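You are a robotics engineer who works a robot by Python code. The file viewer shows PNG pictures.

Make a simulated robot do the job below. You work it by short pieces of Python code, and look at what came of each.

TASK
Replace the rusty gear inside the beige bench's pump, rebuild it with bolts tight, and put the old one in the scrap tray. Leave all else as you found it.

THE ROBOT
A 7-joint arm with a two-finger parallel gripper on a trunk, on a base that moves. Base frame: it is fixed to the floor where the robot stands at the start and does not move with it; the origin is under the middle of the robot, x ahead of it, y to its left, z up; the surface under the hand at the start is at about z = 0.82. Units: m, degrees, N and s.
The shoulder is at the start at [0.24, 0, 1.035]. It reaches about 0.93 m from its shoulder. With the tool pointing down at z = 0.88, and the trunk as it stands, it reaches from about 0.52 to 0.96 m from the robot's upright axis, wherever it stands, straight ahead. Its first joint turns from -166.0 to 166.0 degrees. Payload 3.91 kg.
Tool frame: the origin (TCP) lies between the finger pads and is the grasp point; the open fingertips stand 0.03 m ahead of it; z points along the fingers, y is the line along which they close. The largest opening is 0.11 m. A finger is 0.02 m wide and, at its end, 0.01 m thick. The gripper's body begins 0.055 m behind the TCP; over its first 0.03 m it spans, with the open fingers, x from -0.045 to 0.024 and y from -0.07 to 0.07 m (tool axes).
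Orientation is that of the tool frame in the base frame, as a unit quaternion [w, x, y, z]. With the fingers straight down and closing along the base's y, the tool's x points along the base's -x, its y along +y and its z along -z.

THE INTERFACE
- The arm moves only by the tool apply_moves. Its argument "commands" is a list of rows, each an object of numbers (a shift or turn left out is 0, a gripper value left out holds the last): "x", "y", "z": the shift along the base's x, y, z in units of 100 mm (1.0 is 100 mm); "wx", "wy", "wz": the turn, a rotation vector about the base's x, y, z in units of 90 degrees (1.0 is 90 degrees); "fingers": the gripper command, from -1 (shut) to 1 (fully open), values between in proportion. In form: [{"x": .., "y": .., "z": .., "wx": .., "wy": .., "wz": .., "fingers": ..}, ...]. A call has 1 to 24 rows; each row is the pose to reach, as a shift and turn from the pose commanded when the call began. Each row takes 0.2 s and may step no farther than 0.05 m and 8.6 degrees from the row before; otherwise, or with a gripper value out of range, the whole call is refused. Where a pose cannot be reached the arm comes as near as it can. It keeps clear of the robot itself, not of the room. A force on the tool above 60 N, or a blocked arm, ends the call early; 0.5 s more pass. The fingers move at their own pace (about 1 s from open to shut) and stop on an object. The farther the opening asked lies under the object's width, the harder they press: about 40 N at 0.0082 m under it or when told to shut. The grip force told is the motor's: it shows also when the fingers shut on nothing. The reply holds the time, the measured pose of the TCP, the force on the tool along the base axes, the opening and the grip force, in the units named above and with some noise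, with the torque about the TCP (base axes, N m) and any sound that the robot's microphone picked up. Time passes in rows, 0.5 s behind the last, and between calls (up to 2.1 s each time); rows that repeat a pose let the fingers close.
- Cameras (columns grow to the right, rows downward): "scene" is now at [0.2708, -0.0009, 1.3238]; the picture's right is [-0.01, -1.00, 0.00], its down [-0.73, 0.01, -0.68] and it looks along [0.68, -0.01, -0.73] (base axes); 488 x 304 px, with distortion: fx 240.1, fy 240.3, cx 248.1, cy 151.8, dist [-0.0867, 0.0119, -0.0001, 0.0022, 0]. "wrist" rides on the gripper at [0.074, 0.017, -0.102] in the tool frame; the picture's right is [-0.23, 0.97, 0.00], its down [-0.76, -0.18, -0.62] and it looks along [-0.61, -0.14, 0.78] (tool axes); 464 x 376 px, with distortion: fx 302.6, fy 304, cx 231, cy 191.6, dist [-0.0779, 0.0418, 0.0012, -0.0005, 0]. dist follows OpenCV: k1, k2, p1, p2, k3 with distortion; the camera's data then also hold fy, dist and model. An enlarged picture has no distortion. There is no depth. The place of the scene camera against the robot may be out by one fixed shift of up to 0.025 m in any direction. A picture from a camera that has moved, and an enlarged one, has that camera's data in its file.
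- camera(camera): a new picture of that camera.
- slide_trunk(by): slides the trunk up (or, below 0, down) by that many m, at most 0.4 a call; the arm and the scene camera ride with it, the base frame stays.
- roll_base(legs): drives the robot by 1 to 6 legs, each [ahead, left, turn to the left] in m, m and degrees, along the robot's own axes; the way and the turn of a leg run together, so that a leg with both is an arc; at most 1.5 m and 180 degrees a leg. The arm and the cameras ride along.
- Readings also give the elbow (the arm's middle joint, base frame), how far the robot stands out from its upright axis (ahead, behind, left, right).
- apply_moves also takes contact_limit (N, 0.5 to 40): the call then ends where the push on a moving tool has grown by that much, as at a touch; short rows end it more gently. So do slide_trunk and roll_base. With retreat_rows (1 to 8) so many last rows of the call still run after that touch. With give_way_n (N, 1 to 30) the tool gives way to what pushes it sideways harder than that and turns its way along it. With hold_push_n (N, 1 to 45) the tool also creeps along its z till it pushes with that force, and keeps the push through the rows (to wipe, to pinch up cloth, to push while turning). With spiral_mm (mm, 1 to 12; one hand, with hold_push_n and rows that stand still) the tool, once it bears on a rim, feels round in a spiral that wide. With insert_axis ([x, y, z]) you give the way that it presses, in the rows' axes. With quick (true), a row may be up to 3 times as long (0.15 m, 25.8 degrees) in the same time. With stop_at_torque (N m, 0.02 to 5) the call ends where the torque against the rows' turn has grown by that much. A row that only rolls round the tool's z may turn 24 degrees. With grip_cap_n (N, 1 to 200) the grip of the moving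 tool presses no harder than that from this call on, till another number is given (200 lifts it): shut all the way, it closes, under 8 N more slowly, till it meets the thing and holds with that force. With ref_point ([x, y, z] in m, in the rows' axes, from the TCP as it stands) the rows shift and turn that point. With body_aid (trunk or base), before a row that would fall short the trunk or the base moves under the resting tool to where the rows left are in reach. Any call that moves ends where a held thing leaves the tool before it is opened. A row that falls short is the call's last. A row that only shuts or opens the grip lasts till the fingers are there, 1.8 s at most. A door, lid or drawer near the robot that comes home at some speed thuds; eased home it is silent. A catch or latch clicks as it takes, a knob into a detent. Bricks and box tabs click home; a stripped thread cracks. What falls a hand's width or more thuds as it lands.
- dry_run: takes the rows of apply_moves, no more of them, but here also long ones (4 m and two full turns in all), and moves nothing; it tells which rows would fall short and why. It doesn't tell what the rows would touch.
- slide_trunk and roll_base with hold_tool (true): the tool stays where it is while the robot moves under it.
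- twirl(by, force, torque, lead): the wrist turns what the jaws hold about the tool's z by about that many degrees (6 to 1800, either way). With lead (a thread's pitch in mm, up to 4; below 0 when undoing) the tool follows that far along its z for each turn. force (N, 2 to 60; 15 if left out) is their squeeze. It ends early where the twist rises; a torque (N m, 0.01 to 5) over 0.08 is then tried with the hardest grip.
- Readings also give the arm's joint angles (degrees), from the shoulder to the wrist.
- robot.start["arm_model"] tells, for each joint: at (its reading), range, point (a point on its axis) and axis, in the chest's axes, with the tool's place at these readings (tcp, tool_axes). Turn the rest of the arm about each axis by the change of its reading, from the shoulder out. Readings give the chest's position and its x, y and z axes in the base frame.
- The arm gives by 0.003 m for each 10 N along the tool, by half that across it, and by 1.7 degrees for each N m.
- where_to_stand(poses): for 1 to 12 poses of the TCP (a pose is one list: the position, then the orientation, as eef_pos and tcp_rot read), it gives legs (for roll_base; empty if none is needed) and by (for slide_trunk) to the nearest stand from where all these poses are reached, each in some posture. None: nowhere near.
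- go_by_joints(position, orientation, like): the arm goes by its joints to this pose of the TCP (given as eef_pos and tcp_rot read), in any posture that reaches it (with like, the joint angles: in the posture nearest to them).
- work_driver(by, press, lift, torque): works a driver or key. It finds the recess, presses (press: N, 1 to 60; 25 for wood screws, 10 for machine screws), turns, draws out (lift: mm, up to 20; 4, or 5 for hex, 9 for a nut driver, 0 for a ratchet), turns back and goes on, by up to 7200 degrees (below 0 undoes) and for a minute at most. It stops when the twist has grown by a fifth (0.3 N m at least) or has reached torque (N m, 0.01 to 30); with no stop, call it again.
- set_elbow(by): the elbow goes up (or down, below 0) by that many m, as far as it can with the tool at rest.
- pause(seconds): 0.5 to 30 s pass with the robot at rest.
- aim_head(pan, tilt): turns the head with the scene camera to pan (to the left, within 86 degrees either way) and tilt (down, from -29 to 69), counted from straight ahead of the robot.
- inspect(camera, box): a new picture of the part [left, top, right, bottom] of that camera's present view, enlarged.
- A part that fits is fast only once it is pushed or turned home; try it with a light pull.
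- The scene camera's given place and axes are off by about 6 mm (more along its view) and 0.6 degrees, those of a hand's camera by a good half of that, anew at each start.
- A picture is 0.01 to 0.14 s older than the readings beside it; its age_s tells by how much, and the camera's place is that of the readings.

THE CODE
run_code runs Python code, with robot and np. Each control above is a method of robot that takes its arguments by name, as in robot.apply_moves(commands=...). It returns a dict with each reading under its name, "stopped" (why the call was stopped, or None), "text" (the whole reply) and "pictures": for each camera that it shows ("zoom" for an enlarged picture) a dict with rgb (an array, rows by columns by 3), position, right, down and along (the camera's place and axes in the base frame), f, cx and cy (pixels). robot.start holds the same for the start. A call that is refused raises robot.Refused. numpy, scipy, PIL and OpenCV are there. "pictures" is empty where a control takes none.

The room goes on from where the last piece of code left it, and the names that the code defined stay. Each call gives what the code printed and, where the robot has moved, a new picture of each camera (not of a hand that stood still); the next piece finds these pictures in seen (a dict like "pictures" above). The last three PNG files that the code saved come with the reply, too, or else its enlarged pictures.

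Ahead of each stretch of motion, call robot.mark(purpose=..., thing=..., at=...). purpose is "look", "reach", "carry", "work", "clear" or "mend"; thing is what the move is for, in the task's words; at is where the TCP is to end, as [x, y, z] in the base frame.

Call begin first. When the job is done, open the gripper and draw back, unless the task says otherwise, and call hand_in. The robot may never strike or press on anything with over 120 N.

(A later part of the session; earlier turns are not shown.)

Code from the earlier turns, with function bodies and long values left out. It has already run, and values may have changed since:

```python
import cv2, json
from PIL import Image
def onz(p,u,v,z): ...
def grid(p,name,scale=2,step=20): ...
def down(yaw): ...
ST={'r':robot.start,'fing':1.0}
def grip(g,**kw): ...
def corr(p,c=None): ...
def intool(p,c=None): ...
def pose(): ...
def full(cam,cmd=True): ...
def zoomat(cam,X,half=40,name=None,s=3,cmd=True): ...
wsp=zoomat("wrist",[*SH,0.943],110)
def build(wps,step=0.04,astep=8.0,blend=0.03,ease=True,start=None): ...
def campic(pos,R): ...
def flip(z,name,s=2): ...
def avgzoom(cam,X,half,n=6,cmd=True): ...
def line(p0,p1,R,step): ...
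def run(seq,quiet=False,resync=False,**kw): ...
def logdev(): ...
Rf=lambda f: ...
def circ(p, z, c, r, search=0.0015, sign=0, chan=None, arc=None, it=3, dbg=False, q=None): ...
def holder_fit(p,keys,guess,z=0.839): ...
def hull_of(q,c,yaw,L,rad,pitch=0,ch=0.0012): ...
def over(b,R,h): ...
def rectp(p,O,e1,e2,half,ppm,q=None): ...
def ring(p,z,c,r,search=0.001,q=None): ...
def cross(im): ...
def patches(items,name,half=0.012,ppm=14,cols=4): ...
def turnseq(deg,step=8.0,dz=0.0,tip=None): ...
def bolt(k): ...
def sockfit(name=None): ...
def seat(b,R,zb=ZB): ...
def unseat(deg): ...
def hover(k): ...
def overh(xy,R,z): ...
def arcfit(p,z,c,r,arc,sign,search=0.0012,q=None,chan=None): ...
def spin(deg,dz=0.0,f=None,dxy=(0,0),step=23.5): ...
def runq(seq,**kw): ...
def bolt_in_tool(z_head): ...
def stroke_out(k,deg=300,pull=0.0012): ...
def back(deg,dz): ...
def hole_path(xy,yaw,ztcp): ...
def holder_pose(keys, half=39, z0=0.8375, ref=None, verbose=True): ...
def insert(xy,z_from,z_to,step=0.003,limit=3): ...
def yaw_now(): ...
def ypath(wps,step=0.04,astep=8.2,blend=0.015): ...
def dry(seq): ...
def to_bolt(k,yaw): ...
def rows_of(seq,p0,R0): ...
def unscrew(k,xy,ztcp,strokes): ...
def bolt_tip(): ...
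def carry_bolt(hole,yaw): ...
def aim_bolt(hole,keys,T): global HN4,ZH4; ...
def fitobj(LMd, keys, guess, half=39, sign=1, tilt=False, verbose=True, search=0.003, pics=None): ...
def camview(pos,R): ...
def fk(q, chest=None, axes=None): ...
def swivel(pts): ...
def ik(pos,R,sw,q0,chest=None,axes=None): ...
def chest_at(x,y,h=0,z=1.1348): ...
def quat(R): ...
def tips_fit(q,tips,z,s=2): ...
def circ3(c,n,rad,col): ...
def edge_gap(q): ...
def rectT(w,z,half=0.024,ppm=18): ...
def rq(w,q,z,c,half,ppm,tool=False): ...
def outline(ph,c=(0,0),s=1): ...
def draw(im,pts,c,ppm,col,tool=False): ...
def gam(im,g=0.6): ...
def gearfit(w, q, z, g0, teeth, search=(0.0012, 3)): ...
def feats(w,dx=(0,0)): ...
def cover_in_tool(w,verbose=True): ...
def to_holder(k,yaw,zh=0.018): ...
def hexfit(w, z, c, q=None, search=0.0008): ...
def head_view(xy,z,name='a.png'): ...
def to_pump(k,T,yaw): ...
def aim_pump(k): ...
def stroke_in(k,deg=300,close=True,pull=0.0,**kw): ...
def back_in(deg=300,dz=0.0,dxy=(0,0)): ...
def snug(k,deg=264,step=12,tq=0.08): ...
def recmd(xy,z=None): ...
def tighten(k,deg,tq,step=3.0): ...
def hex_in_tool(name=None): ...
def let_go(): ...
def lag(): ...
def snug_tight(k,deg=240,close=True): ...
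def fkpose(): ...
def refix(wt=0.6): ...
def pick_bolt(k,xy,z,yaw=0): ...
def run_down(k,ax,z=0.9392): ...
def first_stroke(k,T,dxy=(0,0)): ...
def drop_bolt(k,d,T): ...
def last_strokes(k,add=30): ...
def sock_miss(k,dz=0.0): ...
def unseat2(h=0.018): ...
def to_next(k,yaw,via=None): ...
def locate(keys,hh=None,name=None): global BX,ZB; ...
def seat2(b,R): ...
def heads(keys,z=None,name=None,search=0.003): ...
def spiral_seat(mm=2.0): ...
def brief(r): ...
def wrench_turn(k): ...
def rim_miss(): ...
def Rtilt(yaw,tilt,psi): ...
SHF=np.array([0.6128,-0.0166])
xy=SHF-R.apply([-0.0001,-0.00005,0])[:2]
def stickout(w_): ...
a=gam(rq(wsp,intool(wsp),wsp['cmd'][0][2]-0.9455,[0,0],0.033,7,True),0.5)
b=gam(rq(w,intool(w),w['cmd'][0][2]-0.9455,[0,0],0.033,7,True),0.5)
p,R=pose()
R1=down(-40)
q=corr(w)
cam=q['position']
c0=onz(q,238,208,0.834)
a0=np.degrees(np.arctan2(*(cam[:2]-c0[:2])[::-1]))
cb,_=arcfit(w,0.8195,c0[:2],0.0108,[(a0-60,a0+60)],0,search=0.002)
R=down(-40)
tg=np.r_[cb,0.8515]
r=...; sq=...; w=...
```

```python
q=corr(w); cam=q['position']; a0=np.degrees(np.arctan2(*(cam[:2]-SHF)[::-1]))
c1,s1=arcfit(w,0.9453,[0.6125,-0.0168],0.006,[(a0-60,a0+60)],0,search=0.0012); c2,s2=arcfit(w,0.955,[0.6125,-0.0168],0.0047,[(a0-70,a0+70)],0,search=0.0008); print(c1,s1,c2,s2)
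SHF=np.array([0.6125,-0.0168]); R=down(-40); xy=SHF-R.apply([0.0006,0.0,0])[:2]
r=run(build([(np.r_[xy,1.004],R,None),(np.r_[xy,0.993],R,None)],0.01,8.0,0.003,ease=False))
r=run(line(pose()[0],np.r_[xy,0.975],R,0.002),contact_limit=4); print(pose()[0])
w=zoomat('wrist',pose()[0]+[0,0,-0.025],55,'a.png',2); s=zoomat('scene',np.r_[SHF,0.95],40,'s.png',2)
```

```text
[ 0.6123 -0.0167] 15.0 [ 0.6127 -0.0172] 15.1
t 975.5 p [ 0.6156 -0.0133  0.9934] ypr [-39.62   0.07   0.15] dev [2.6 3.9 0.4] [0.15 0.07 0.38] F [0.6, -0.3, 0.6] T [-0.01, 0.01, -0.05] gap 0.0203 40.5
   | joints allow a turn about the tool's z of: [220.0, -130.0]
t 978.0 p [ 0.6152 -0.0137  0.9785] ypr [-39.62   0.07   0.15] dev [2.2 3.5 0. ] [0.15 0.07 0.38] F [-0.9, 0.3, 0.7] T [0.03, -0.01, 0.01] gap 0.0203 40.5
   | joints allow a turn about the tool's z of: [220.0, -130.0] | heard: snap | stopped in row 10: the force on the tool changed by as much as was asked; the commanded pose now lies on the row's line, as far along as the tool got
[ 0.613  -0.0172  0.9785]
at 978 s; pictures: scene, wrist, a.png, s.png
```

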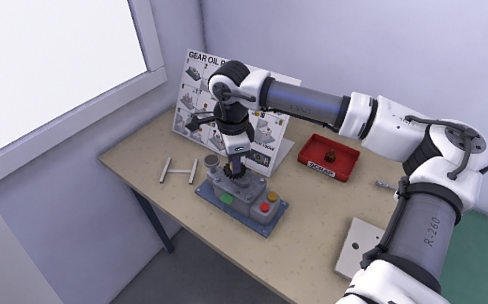

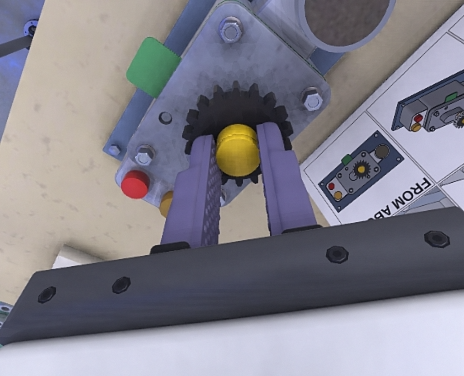

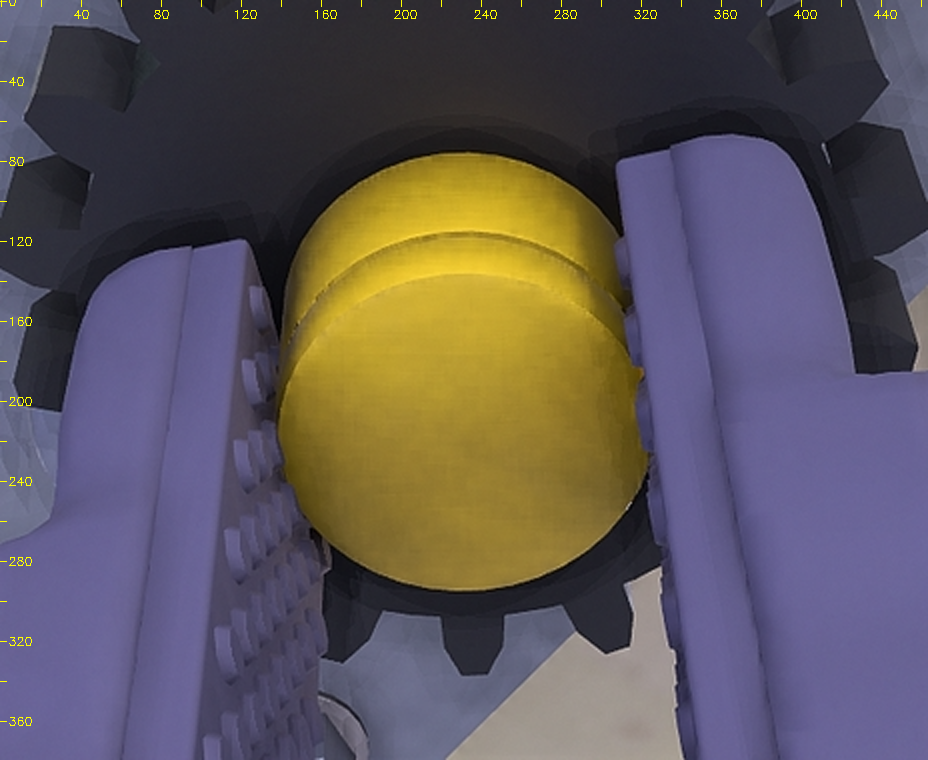

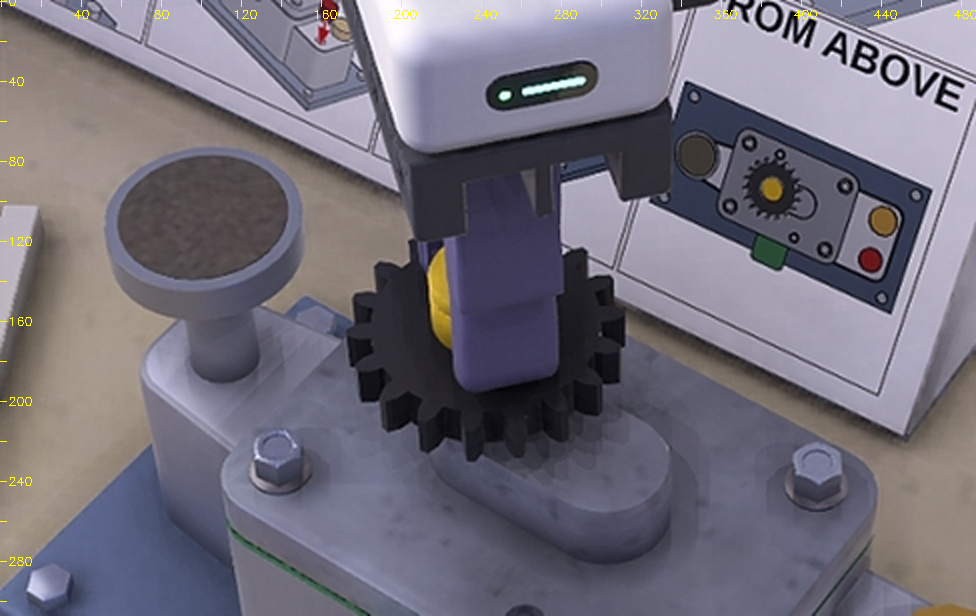

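```python
robot.mark(purpose="work",thing="yellow collar: light pull to check it",at=list(map(float,pose()[0]+[0,0,0.0018])))
p,R=pose(); r=run([(p+[0,0,0.0009],R,ST['fing'])]+[(p+[0,0,0.0018],R,ST['fing'])]*3); print(r.get('mean force'))
```

```text
t 978.9 p [ 0.615  -0.0126  0.9801] ypr [-39.62   0.18   0.19] dev [ 2.   4.6 -0.2] [0.19 0.18 0.38] F [0.1, 0.4, -1.9] T [0.05, 0.02, 0.01] gap 0.0203 40.2
   | mean force: [-0.22, 0.79, -2.19] | joints allow a turn about the tool's z of: [220.0, -130.0]
[-0.22, 0.79, -2.19]
at 979 s; pictures: scene, wrist
```

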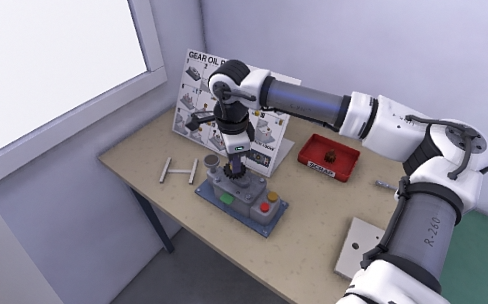

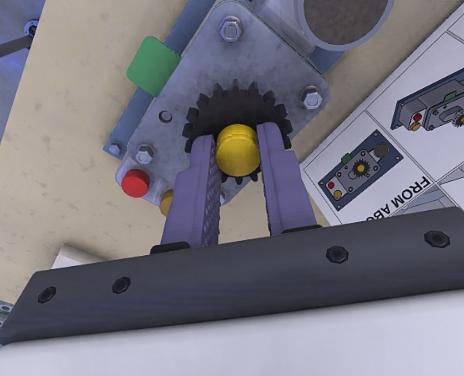

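```python
r=run([(p+[0,0,0.0006],R,ST['fing']),(p+[0,0,-0.0004],R,ST['fing']),(p+[0,0,-0.0004],R,ST['fing']),(p+[0,0,-0.0004],R,ST['fing'])]); print(r.get('mean force'))
robot.mark(purpose="clear",thing="pump",at=[0.58,-0.08,1.11])
r=grip(0.05); p,R=pose()
r=run(build([(p+[0,0,0.055],R,0.08)],0.03,8.0,0.02))
wF=avgzoom('wrist',np.r_[SHF+[0,-0.012],0.92],100,n=2); grid(wF,'a.png',2)
hh=heads(['FL','BL','FR','BR'],search=0.003,name='b.png')
sF=avgzoom('scene',[0.612,-0.025,0.90],55,n=2); grid(sF,'s.png',2)
```

```text
t 979.8 p [ 0.6148 -0.0129  0.9786] ypr [-39.62   0.18   0.19] dev [1.8 4.2 0.5] [0.19 0.18 0.38] F [0.1, 1.3, -2.2] T [0.0, -0.01, -0.01] gap 0.0203 40.2
   | mean force: [-0.11, -0.08, -1.13] | joints allow a turn about the tool's z of: [220.0, -130.0]
[-0.11, -0.08, -1.13]
t 980.6 p [ 0.6148 -0.0129  0.9786] ypr [-39.62   0.18   0.19] dev [1.8 4.2 0.5] [0.19 0.18 0.38] F [0.0, 0.2, -0.7] T [0.02, -0.02, -0.02] gap 0.0499 0.0
   | mean force: [-0.11, -0.12, -0.44] | joints allow a turn about the tool's z of: [220.0, -130.0]
t 981.8 p [ 0.6157 -0.014   1.0341] ypr [-39.62   0.07   0.15] dev [2.7 3.2 1. ] [0.15 0.07 0.38] F [0.4, 0.1, 0.7] T [-0.03, -0.01, 0.02] gap 0.0796 0.0
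   | joints allow a turn about the tool's z of: [220.0, -130.0]
   FL [0.5819 0.018 ] [0.3  0.71] 8.56
   BL [0.6439 0.0177] [0.32 0.65] 9.78
   FR [ 0.5816 -0.0802] [0.34 0.49] 8.27
   BR [ 0.6437 -0.0806] [0.48 0.34] 7.74
at 982 s; pictures: scene, wrist, a.png, b.png, s.png
```

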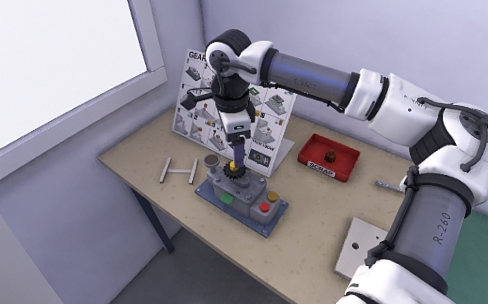

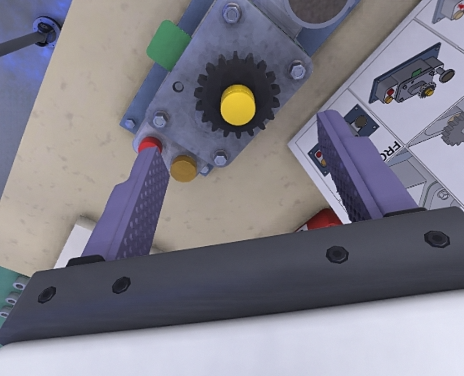

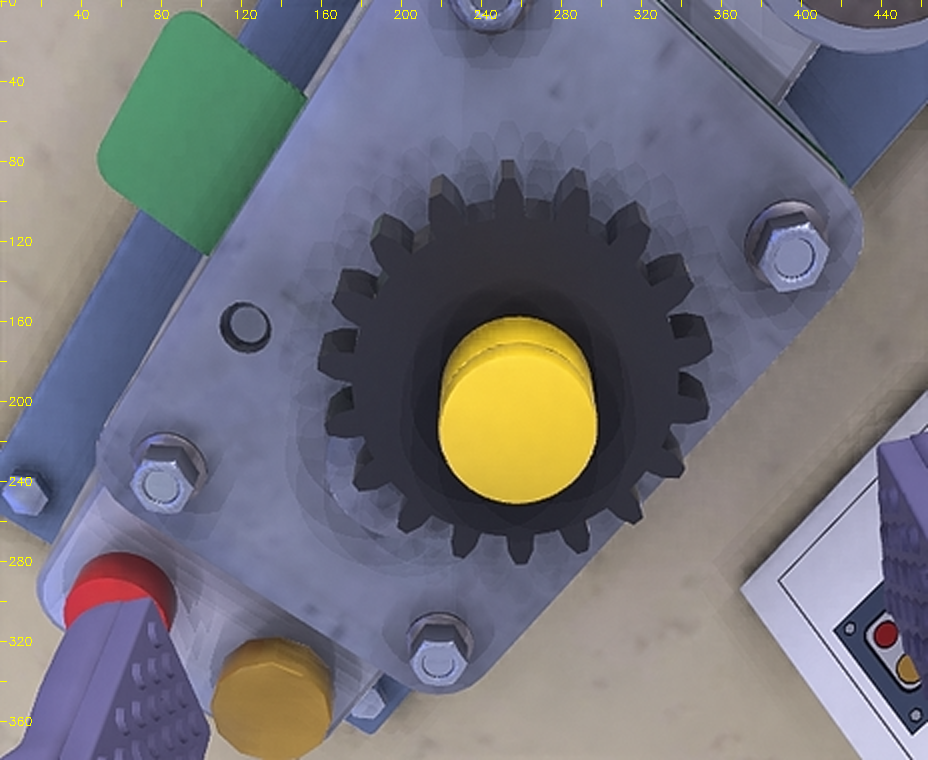

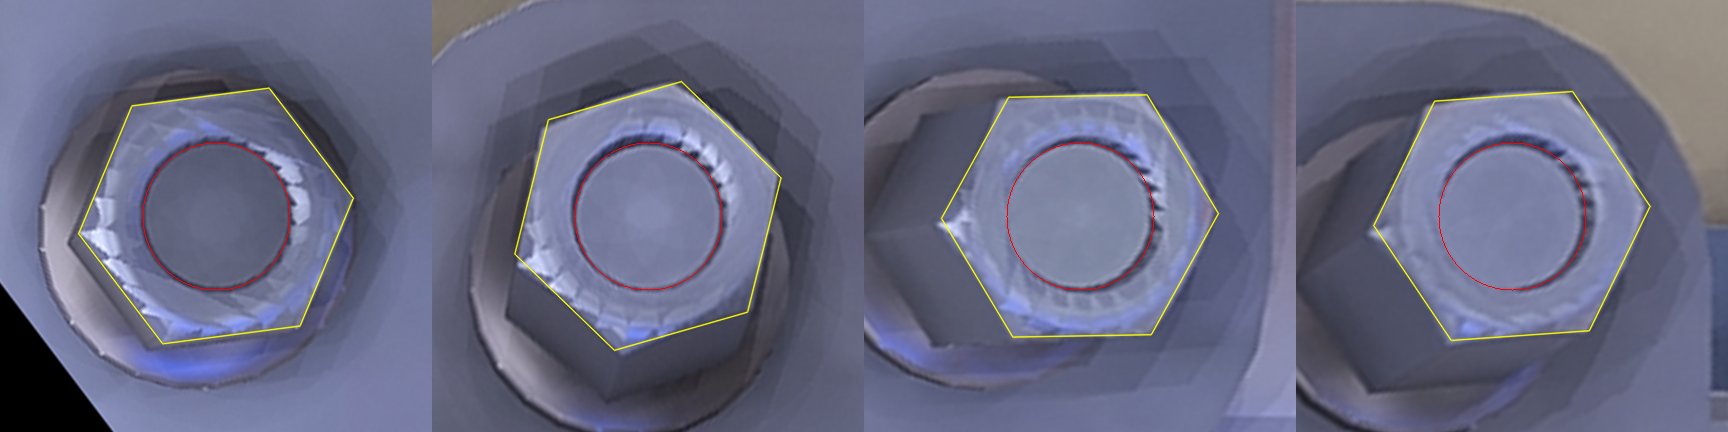

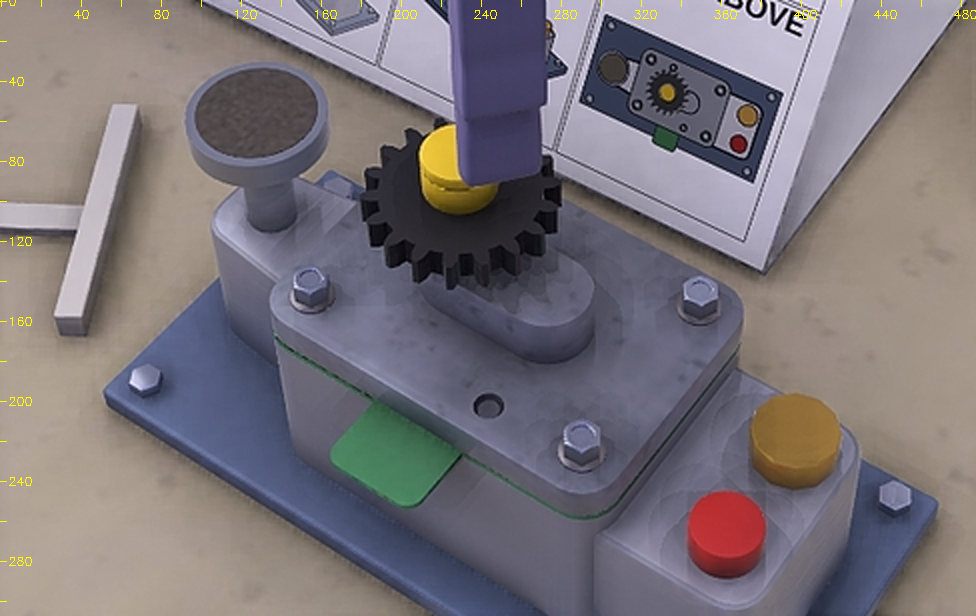

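```python
robot.mark(purpose="clear",thing="pump",at=[0.57,0.10,1.13])
sq=build([([0.605,0.0,1.09],down(-40),0.11),([0.57,0.10,1.13],down(-40),0.11)],0.04,8.0,0.03)
if dry(sq): r=run(sq)
sE=avgzoom('scene',[0.72,-0.12,0.83],190,n=2); grid(sE,'s.png',2)
s0_=dict(robot.start['pictures']['scene']); s0_['cam']='scene'; sN=full('scene')
a=rq(s0_,corr(s0_),0.825,[0.76,-0.05],0.5,0.7)[130:580]; b=rq(sN,corr(sN),0.825,[0.76,-0.05],0.5,0.7)[130:580]
Image.fromarray(np.hstack([np.vstack([a,b]),np.vstack([((a.astype(int)+b)//2).astype(np.uint8),b*0])])).save('a.png')
zT=zoomat('scene',[0.9,-0.32,0.83],75,'b.png',2)
```

```text
6 rows: every row is in reach
t 983.5 p [0.5712 0.1041 1.131 ] ypr [-39.62   0.22   0.08] dev [1.2 4.1 1. ] [0.08 0.22 0.38] F [-0.6, -0.5, 0.0] T [-0.02, -0.01, -0.01] gap 0.1095 0.1
   | joints allow a turn about the tool's z of: [210.0, -140.0]
at 983 s; pictures: scene, wrist, s.png, a.png, b.png
```

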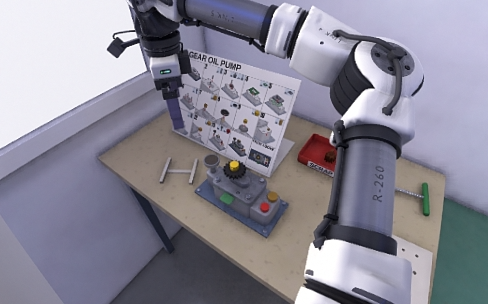

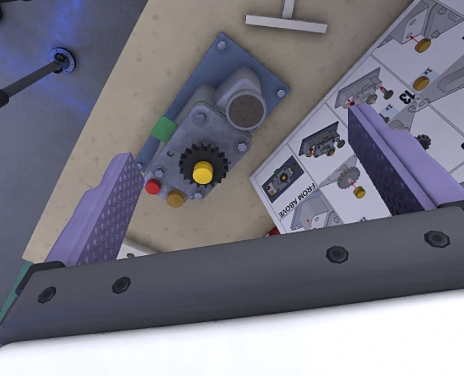

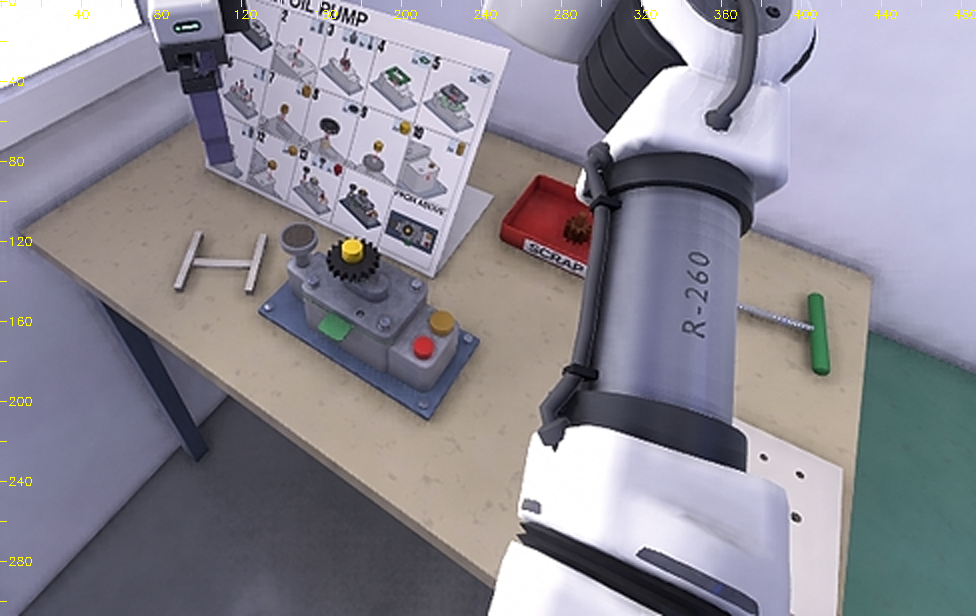

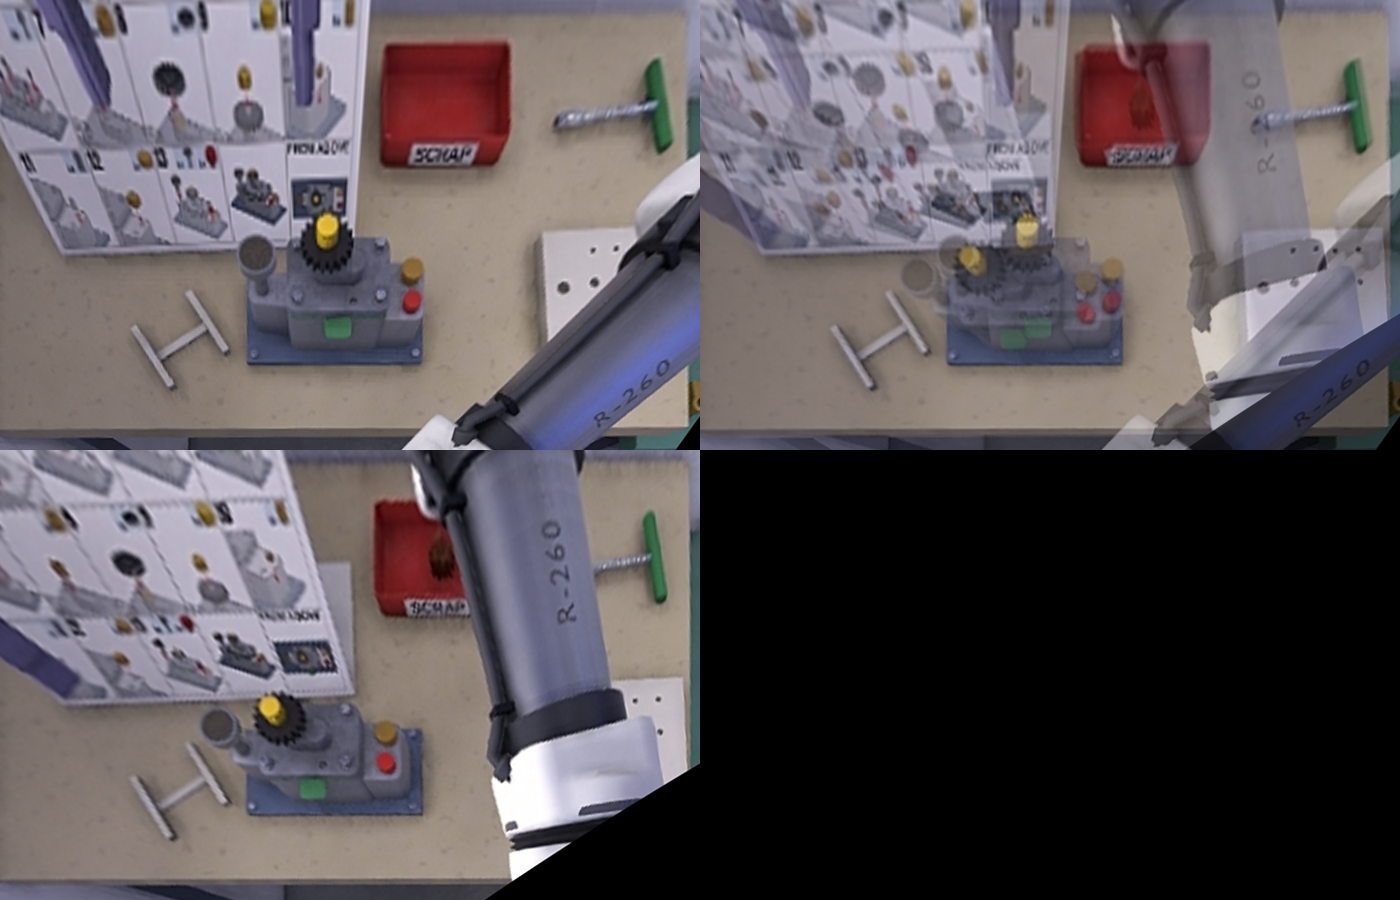

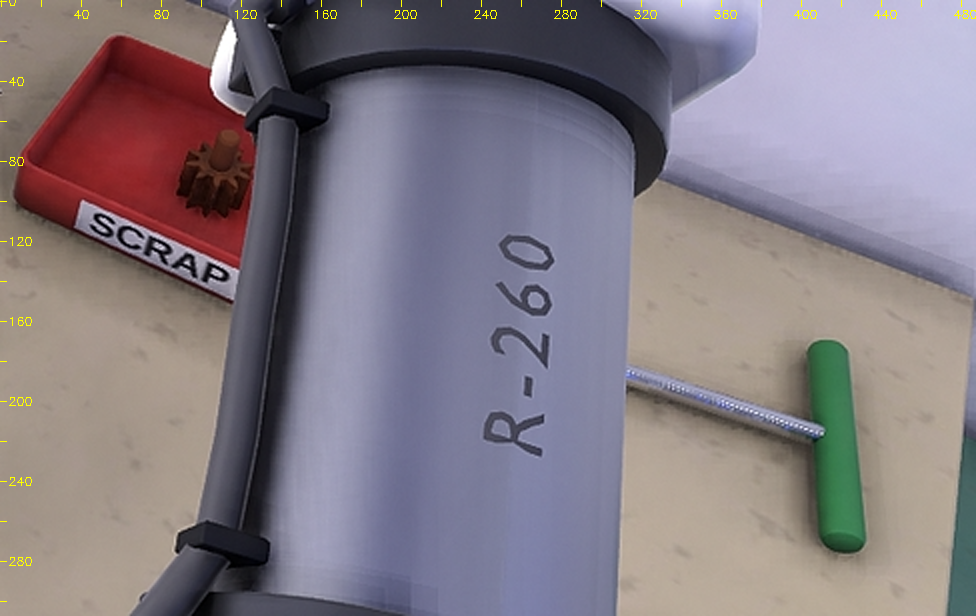

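Request:
hand_in()

```text
Handed in.
```

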